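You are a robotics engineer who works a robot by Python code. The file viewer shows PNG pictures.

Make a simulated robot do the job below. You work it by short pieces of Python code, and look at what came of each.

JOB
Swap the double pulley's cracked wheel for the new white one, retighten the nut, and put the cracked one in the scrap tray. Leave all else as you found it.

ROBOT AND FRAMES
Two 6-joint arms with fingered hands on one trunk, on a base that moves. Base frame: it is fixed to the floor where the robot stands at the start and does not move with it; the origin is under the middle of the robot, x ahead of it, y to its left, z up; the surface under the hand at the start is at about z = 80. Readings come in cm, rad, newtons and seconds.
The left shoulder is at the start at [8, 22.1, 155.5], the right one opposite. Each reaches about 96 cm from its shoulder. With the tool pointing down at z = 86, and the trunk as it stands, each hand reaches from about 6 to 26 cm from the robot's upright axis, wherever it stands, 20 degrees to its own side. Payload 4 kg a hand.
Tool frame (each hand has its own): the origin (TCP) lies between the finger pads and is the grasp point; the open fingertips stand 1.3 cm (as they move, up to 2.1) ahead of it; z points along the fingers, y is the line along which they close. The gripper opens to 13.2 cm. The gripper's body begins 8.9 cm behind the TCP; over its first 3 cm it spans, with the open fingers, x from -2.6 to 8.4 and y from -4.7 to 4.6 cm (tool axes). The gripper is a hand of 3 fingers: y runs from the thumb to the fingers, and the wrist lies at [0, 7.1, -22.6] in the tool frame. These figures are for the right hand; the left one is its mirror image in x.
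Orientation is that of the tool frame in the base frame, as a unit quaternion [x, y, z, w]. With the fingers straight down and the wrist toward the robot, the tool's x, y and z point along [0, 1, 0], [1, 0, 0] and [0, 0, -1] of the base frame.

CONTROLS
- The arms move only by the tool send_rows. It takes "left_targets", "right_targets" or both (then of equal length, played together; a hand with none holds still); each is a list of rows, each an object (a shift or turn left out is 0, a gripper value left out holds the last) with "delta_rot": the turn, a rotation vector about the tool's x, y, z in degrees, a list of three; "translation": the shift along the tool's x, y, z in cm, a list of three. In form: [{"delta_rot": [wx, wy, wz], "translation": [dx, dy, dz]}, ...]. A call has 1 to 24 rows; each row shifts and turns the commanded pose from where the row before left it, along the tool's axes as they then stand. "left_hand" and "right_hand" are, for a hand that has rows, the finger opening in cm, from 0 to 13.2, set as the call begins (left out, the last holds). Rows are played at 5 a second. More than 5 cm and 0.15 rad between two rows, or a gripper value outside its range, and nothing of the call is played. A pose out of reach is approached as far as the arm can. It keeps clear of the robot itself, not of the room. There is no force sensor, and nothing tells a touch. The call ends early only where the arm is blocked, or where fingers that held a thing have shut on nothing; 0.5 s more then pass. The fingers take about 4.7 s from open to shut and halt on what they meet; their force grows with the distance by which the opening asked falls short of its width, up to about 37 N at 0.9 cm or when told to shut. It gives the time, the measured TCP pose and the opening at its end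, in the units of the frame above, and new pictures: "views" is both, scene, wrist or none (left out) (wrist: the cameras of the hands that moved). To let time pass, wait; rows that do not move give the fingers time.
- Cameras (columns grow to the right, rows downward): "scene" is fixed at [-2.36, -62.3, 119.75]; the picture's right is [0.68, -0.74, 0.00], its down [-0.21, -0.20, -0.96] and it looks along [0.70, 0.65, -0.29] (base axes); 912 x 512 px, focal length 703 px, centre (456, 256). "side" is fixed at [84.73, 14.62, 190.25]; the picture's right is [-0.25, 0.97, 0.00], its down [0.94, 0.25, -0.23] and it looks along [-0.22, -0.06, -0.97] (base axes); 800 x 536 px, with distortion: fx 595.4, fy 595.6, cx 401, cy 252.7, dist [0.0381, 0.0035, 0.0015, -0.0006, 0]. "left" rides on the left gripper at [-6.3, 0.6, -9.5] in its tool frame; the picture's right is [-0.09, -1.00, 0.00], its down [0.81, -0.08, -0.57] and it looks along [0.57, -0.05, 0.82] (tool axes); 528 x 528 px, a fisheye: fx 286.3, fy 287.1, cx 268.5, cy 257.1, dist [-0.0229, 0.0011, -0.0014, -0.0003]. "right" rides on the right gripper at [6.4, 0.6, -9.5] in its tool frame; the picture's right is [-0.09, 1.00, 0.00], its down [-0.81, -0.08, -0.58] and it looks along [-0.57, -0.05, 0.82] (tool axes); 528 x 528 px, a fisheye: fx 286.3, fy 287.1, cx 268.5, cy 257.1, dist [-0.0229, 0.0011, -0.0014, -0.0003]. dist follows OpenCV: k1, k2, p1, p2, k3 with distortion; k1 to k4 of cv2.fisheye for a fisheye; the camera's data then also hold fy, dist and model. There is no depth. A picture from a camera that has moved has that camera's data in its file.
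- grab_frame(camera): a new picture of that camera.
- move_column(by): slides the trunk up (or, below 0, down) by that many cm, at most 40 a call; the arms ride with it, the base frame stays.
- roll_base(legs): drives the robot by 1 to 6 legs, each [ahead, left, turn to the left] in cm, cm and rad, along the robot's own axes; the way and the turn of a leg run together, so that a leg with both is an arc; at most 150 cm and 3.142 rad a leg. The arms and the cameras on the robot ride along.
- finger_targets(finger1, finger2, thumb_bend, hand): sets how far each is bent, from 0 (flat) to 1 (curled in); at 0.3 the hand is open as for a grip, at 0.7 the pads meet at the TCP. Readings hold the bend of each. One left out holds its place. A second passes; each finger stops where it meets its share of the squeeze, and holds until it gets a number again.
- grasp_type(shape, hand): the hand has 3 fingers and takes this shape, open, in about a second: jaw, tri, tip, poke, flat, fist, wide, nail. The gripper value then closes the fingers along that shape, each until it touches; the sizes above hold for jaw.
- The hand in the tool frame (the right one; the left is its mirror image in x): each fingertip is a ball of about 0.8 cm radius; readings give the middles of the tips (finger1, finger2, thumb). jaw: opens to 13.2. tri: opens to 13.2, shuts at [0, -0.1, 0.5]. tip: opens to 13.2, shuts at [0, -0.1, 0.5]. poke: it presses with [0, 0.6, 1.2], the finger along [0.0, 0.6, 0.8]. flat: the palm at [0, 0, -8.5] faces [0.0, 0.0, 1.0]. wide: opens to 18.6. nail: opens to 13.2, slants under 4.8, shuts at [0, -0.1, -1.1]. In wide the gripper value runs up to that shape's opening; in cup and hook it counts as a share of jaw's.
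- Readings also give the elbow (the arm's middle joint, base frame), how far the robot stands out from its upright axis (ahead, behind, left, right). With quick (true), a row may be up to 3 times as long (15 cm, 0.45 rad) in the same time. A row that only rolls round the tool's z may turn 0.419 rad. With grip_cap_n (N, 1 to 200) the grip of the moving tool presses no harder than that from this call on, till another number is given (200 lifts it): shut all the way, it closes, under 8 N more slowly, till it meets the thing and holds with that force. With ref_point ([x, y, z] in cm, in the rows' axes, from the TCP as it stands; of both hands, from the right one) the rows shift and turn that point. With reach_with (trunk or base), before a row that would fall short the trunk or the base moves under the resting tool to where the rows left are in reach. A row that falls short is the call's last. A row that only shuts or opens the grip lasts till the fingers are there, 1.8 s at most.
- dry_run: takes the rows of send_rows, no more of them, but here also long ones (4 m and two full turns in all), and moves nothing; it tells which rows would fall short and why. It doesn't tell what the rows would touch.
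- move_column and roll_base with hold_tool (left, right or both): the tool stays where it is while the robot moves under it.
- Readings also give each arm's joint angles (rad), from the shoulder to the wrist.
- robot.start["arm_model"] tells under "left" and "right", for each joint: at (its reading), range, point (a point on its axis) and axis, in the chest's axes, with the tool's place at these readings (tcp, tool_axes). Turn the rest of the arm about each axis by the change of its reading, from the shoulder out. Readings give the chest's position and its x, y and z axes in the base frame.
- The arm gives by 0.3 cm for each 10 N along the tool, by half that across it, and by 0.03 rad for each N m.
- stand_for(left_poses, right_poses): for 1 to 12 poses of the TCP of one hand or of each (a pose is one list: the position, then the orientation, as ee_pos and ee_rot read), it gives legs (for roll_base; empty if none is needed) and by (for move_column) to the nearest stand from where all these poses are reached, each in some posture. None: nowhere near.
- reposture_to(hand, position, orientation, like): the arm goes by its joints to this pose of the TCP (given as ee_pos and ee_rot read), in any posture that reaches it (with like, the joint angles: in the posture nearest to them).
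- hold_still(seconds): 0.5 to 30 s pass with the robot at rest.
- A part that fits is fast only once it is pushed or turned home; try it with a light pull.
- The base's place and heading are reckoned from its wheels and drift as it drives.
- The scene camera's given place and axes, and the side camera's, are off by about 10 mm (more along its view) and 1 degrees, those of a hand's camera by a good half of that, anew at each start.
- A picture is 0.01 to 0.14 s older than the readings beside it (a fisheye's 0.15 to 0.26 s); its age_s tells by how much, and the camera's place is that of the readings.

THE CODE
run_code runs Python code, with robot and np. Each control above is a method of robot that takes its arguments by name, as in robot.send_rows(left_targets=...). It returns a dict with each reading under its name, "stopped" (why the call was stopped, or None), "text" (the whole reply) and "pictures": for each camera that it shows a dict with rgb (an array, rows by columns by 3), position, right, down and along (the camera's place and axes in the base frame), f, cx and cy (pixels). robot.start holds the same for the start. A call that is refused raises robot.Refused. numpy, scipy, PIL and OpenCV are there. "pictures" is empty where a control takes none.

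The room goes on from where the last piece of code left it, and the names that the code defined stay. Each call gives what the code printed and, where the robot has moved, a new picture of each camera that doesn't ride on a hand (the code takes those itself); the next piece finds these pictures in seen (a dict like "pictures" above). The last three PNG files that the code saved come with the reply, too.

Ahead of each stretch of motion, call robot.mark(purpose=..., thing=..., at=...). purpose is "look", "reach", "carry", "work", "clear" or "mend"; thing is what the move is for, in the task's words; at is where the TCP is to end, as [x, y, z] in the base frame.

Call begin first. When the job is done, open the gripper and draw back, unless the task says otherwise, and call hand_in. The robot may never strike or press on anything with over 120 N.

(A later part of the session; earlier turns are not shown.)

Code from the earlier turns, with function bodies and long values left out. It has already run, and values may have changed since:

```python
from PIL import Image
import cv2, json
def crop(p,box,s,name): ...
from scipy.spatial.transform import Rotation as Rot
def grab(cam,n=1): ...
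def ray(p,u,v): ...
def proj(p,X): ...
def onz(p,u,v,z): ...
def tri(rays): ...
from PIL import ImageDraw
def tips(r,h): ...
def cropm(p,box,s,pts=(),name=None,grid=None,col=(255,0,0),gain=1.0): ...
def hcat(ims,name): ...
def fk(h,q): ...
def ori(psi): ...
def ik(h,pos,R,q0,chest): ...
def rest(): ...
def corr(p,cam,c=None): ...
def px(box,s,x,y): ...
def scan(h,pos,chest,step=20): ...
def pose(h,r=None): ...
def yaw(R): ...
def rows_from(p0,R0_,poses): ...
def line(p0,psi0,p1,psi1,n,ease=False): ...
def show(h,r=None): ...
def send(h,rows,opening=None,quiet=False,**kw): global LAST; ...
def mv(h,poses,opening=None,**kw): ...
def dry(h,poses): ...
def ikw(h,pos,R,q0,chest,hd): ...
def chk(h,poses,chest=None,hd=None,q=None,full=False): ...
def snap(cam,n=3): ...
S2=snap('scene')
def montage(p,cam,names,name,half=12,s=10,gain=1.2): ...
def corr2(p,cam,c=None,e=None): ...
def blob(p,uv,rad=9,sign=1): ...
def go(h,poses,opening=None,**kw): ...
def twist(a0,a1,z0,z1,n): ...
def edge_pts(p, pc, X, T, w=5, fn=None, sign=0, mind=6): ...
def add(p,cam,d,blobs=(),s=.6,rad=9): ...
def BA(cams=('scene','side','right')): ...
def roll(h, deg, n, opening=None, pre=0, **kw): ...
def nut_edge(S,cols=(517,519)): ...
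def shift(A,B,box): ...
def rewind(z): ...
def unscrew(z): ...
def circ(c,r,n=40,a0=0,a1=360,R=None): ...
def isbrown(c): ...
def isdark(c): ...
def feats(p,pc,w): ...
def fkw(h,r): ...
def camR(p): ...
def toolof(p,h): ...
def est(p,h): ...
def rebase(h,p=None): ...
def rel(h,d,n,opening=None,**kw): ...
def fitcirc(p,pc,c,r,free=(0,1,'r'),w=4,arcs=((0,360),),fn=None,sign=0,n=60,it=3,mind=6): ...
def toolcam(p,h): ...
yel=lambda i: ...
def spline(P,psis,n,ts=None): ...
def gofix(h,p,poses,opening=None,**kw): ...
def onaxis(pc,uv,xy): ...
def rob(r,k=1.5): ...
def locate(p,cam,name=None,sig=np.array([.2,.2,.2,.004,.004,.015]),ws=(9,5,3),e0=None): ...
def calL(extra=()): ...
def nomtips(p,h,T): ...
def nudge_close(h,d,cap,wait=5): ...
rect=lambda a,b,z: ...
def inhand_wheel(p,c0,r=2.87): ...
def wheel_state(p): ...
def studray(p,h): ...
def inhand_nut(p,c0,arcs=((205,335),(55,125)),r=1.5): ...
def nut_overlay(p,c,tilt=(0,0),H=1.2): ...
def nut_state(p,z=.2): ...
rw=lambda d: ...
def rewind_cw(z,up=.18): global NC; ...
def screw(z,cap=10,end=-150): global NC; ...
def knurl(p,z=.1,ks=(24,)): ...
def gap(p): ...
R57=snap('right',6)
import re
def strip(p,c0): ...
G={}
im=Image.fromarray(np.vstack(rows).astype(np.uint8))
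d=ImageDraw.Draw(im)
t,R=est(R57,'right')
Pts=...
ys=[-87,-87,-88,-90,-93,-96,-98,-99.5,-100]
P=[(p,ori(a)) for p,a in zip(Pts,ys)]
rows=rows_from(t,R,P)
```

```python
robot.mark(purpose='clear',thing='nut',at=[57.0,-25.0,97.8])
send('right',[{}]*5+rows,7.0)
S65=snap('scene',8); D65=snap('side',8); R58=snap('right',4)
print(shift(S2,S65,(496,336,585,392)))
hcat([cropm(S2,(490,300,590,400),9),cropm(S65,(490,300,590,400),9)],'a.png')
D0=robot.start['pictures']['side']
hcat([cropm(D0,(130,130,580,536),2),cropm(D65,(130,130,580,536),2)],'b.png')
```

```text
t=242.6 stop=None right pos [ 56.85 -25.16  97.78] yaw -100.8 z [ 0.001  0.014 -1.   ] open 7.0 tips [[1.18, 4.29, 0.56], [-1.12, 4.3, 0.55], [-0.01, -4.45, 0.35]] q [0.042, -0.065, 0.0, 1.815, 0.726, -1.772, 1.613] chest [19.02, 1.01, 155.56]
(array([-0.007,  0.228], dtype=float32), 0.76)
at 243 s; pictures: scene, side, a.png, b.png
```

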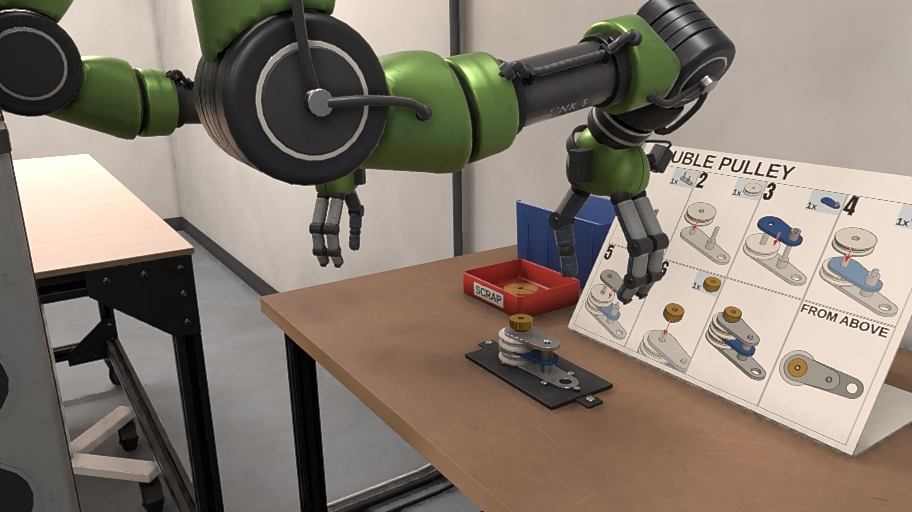

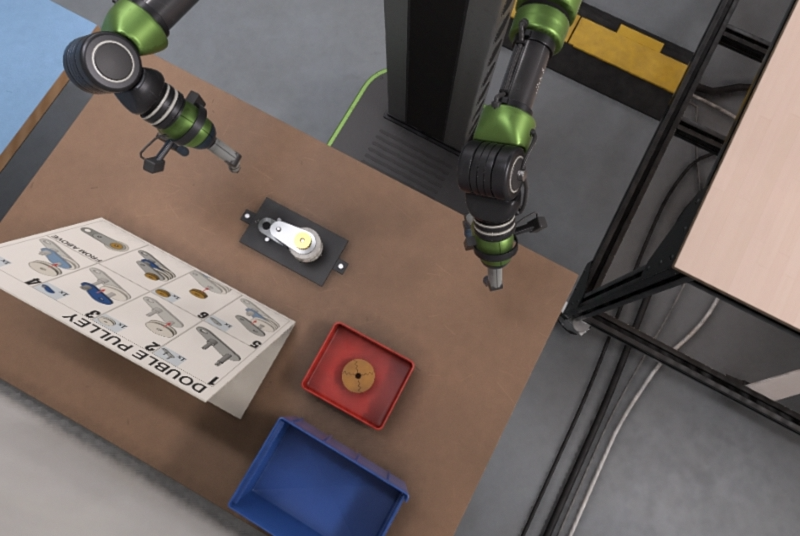

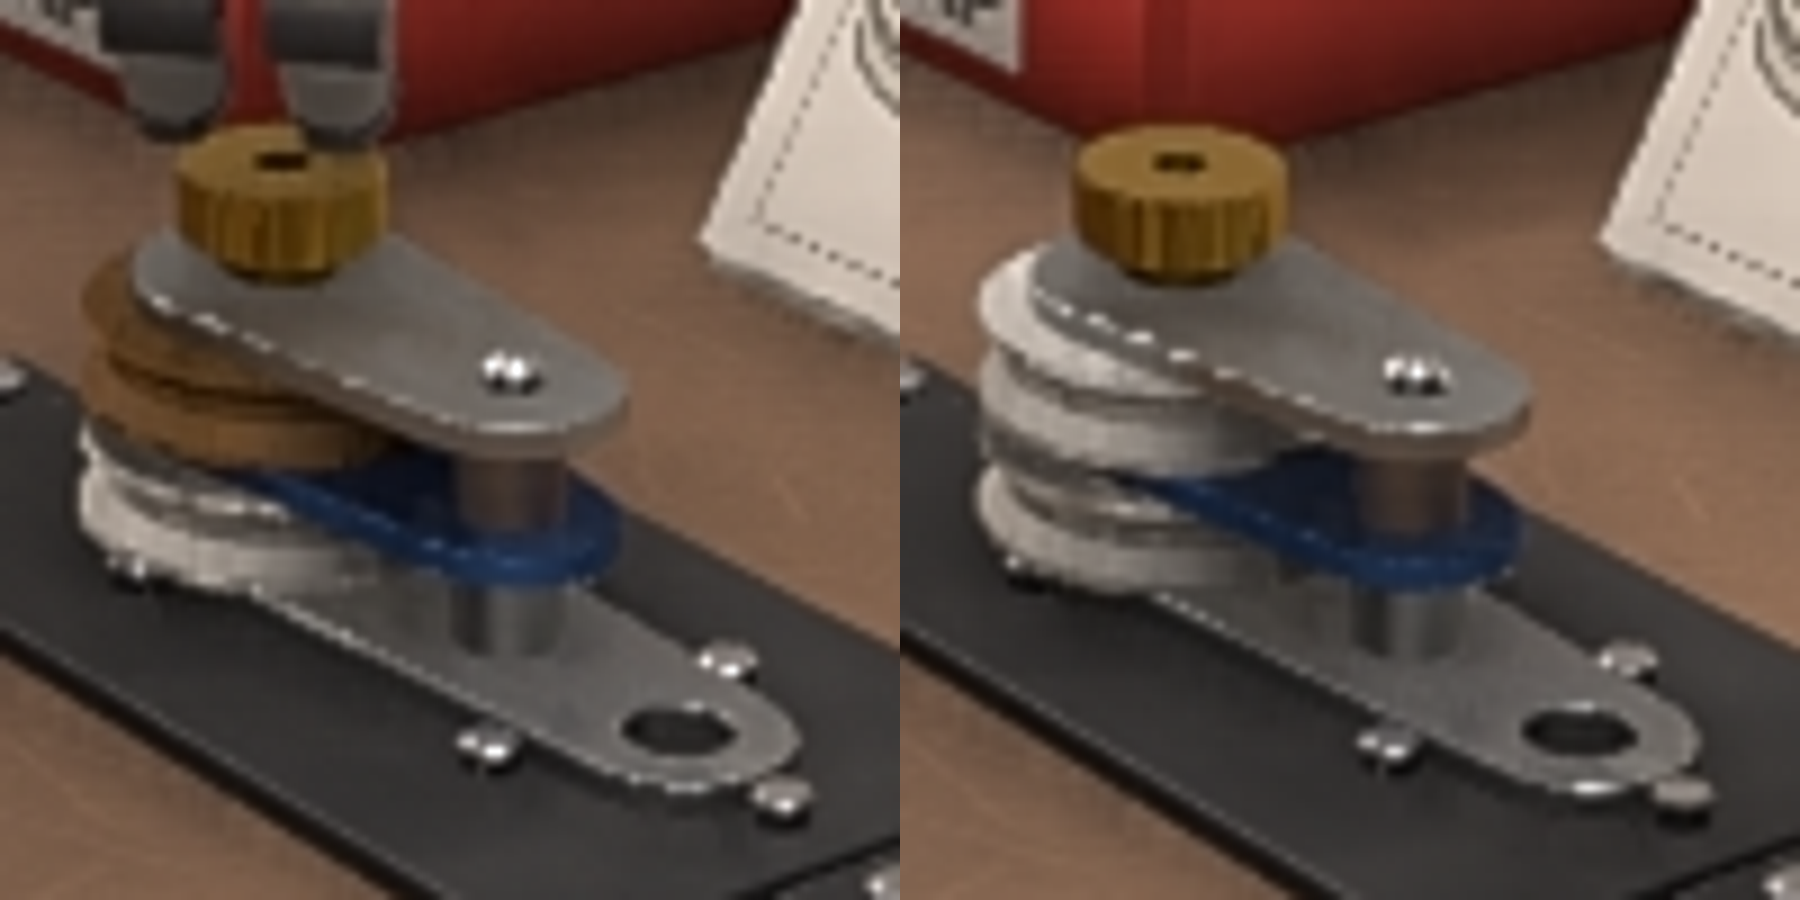

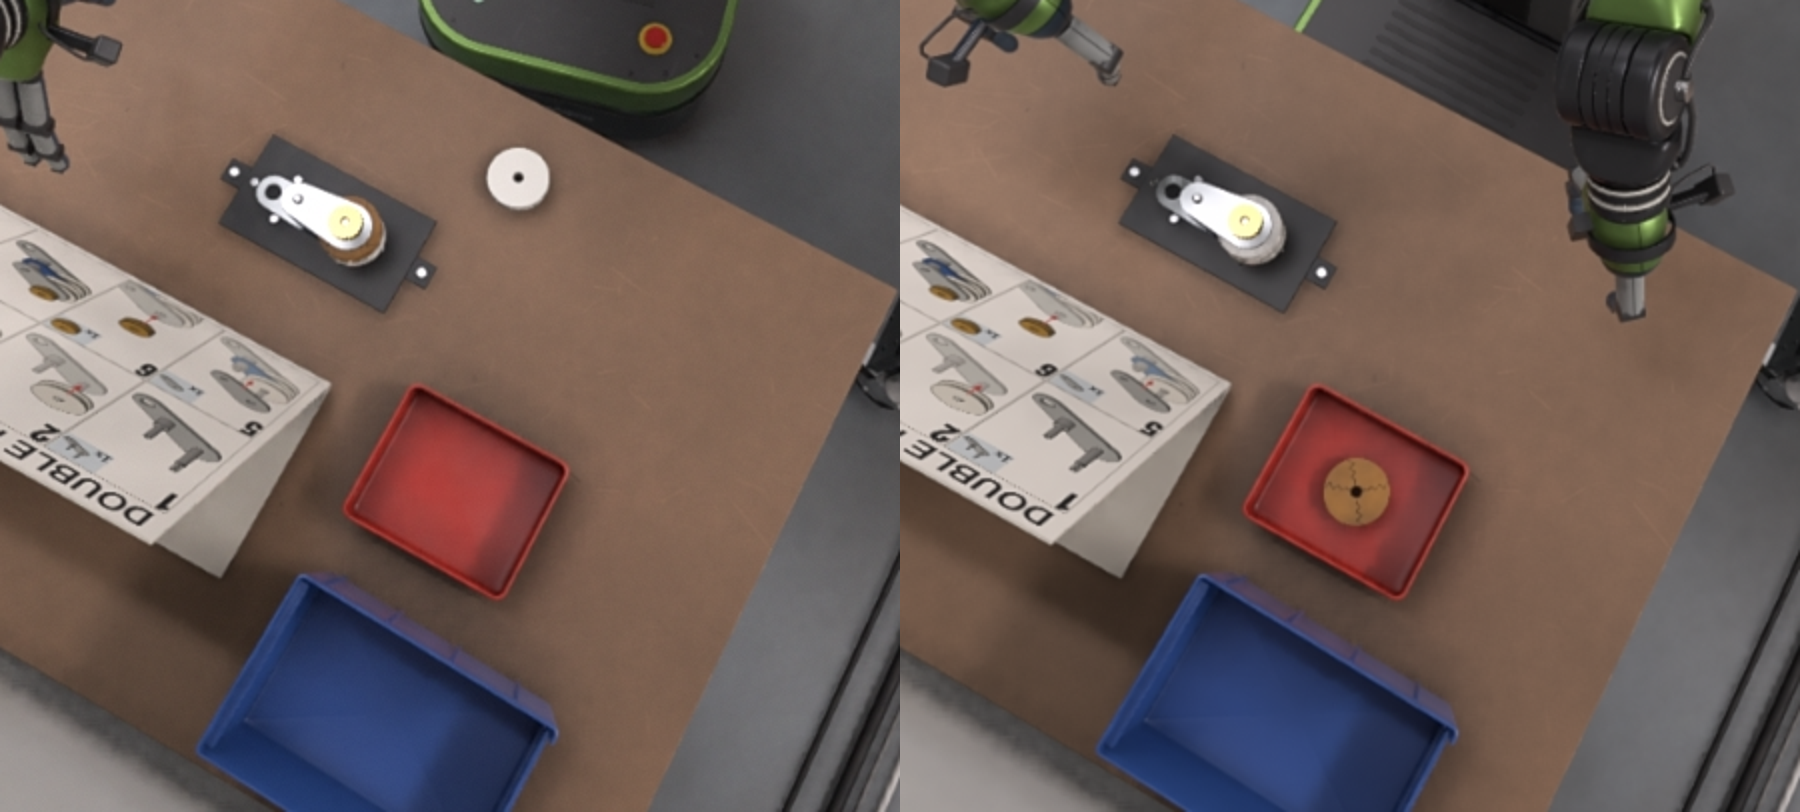

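Request:
hand_in()

```text
Handed in.
```

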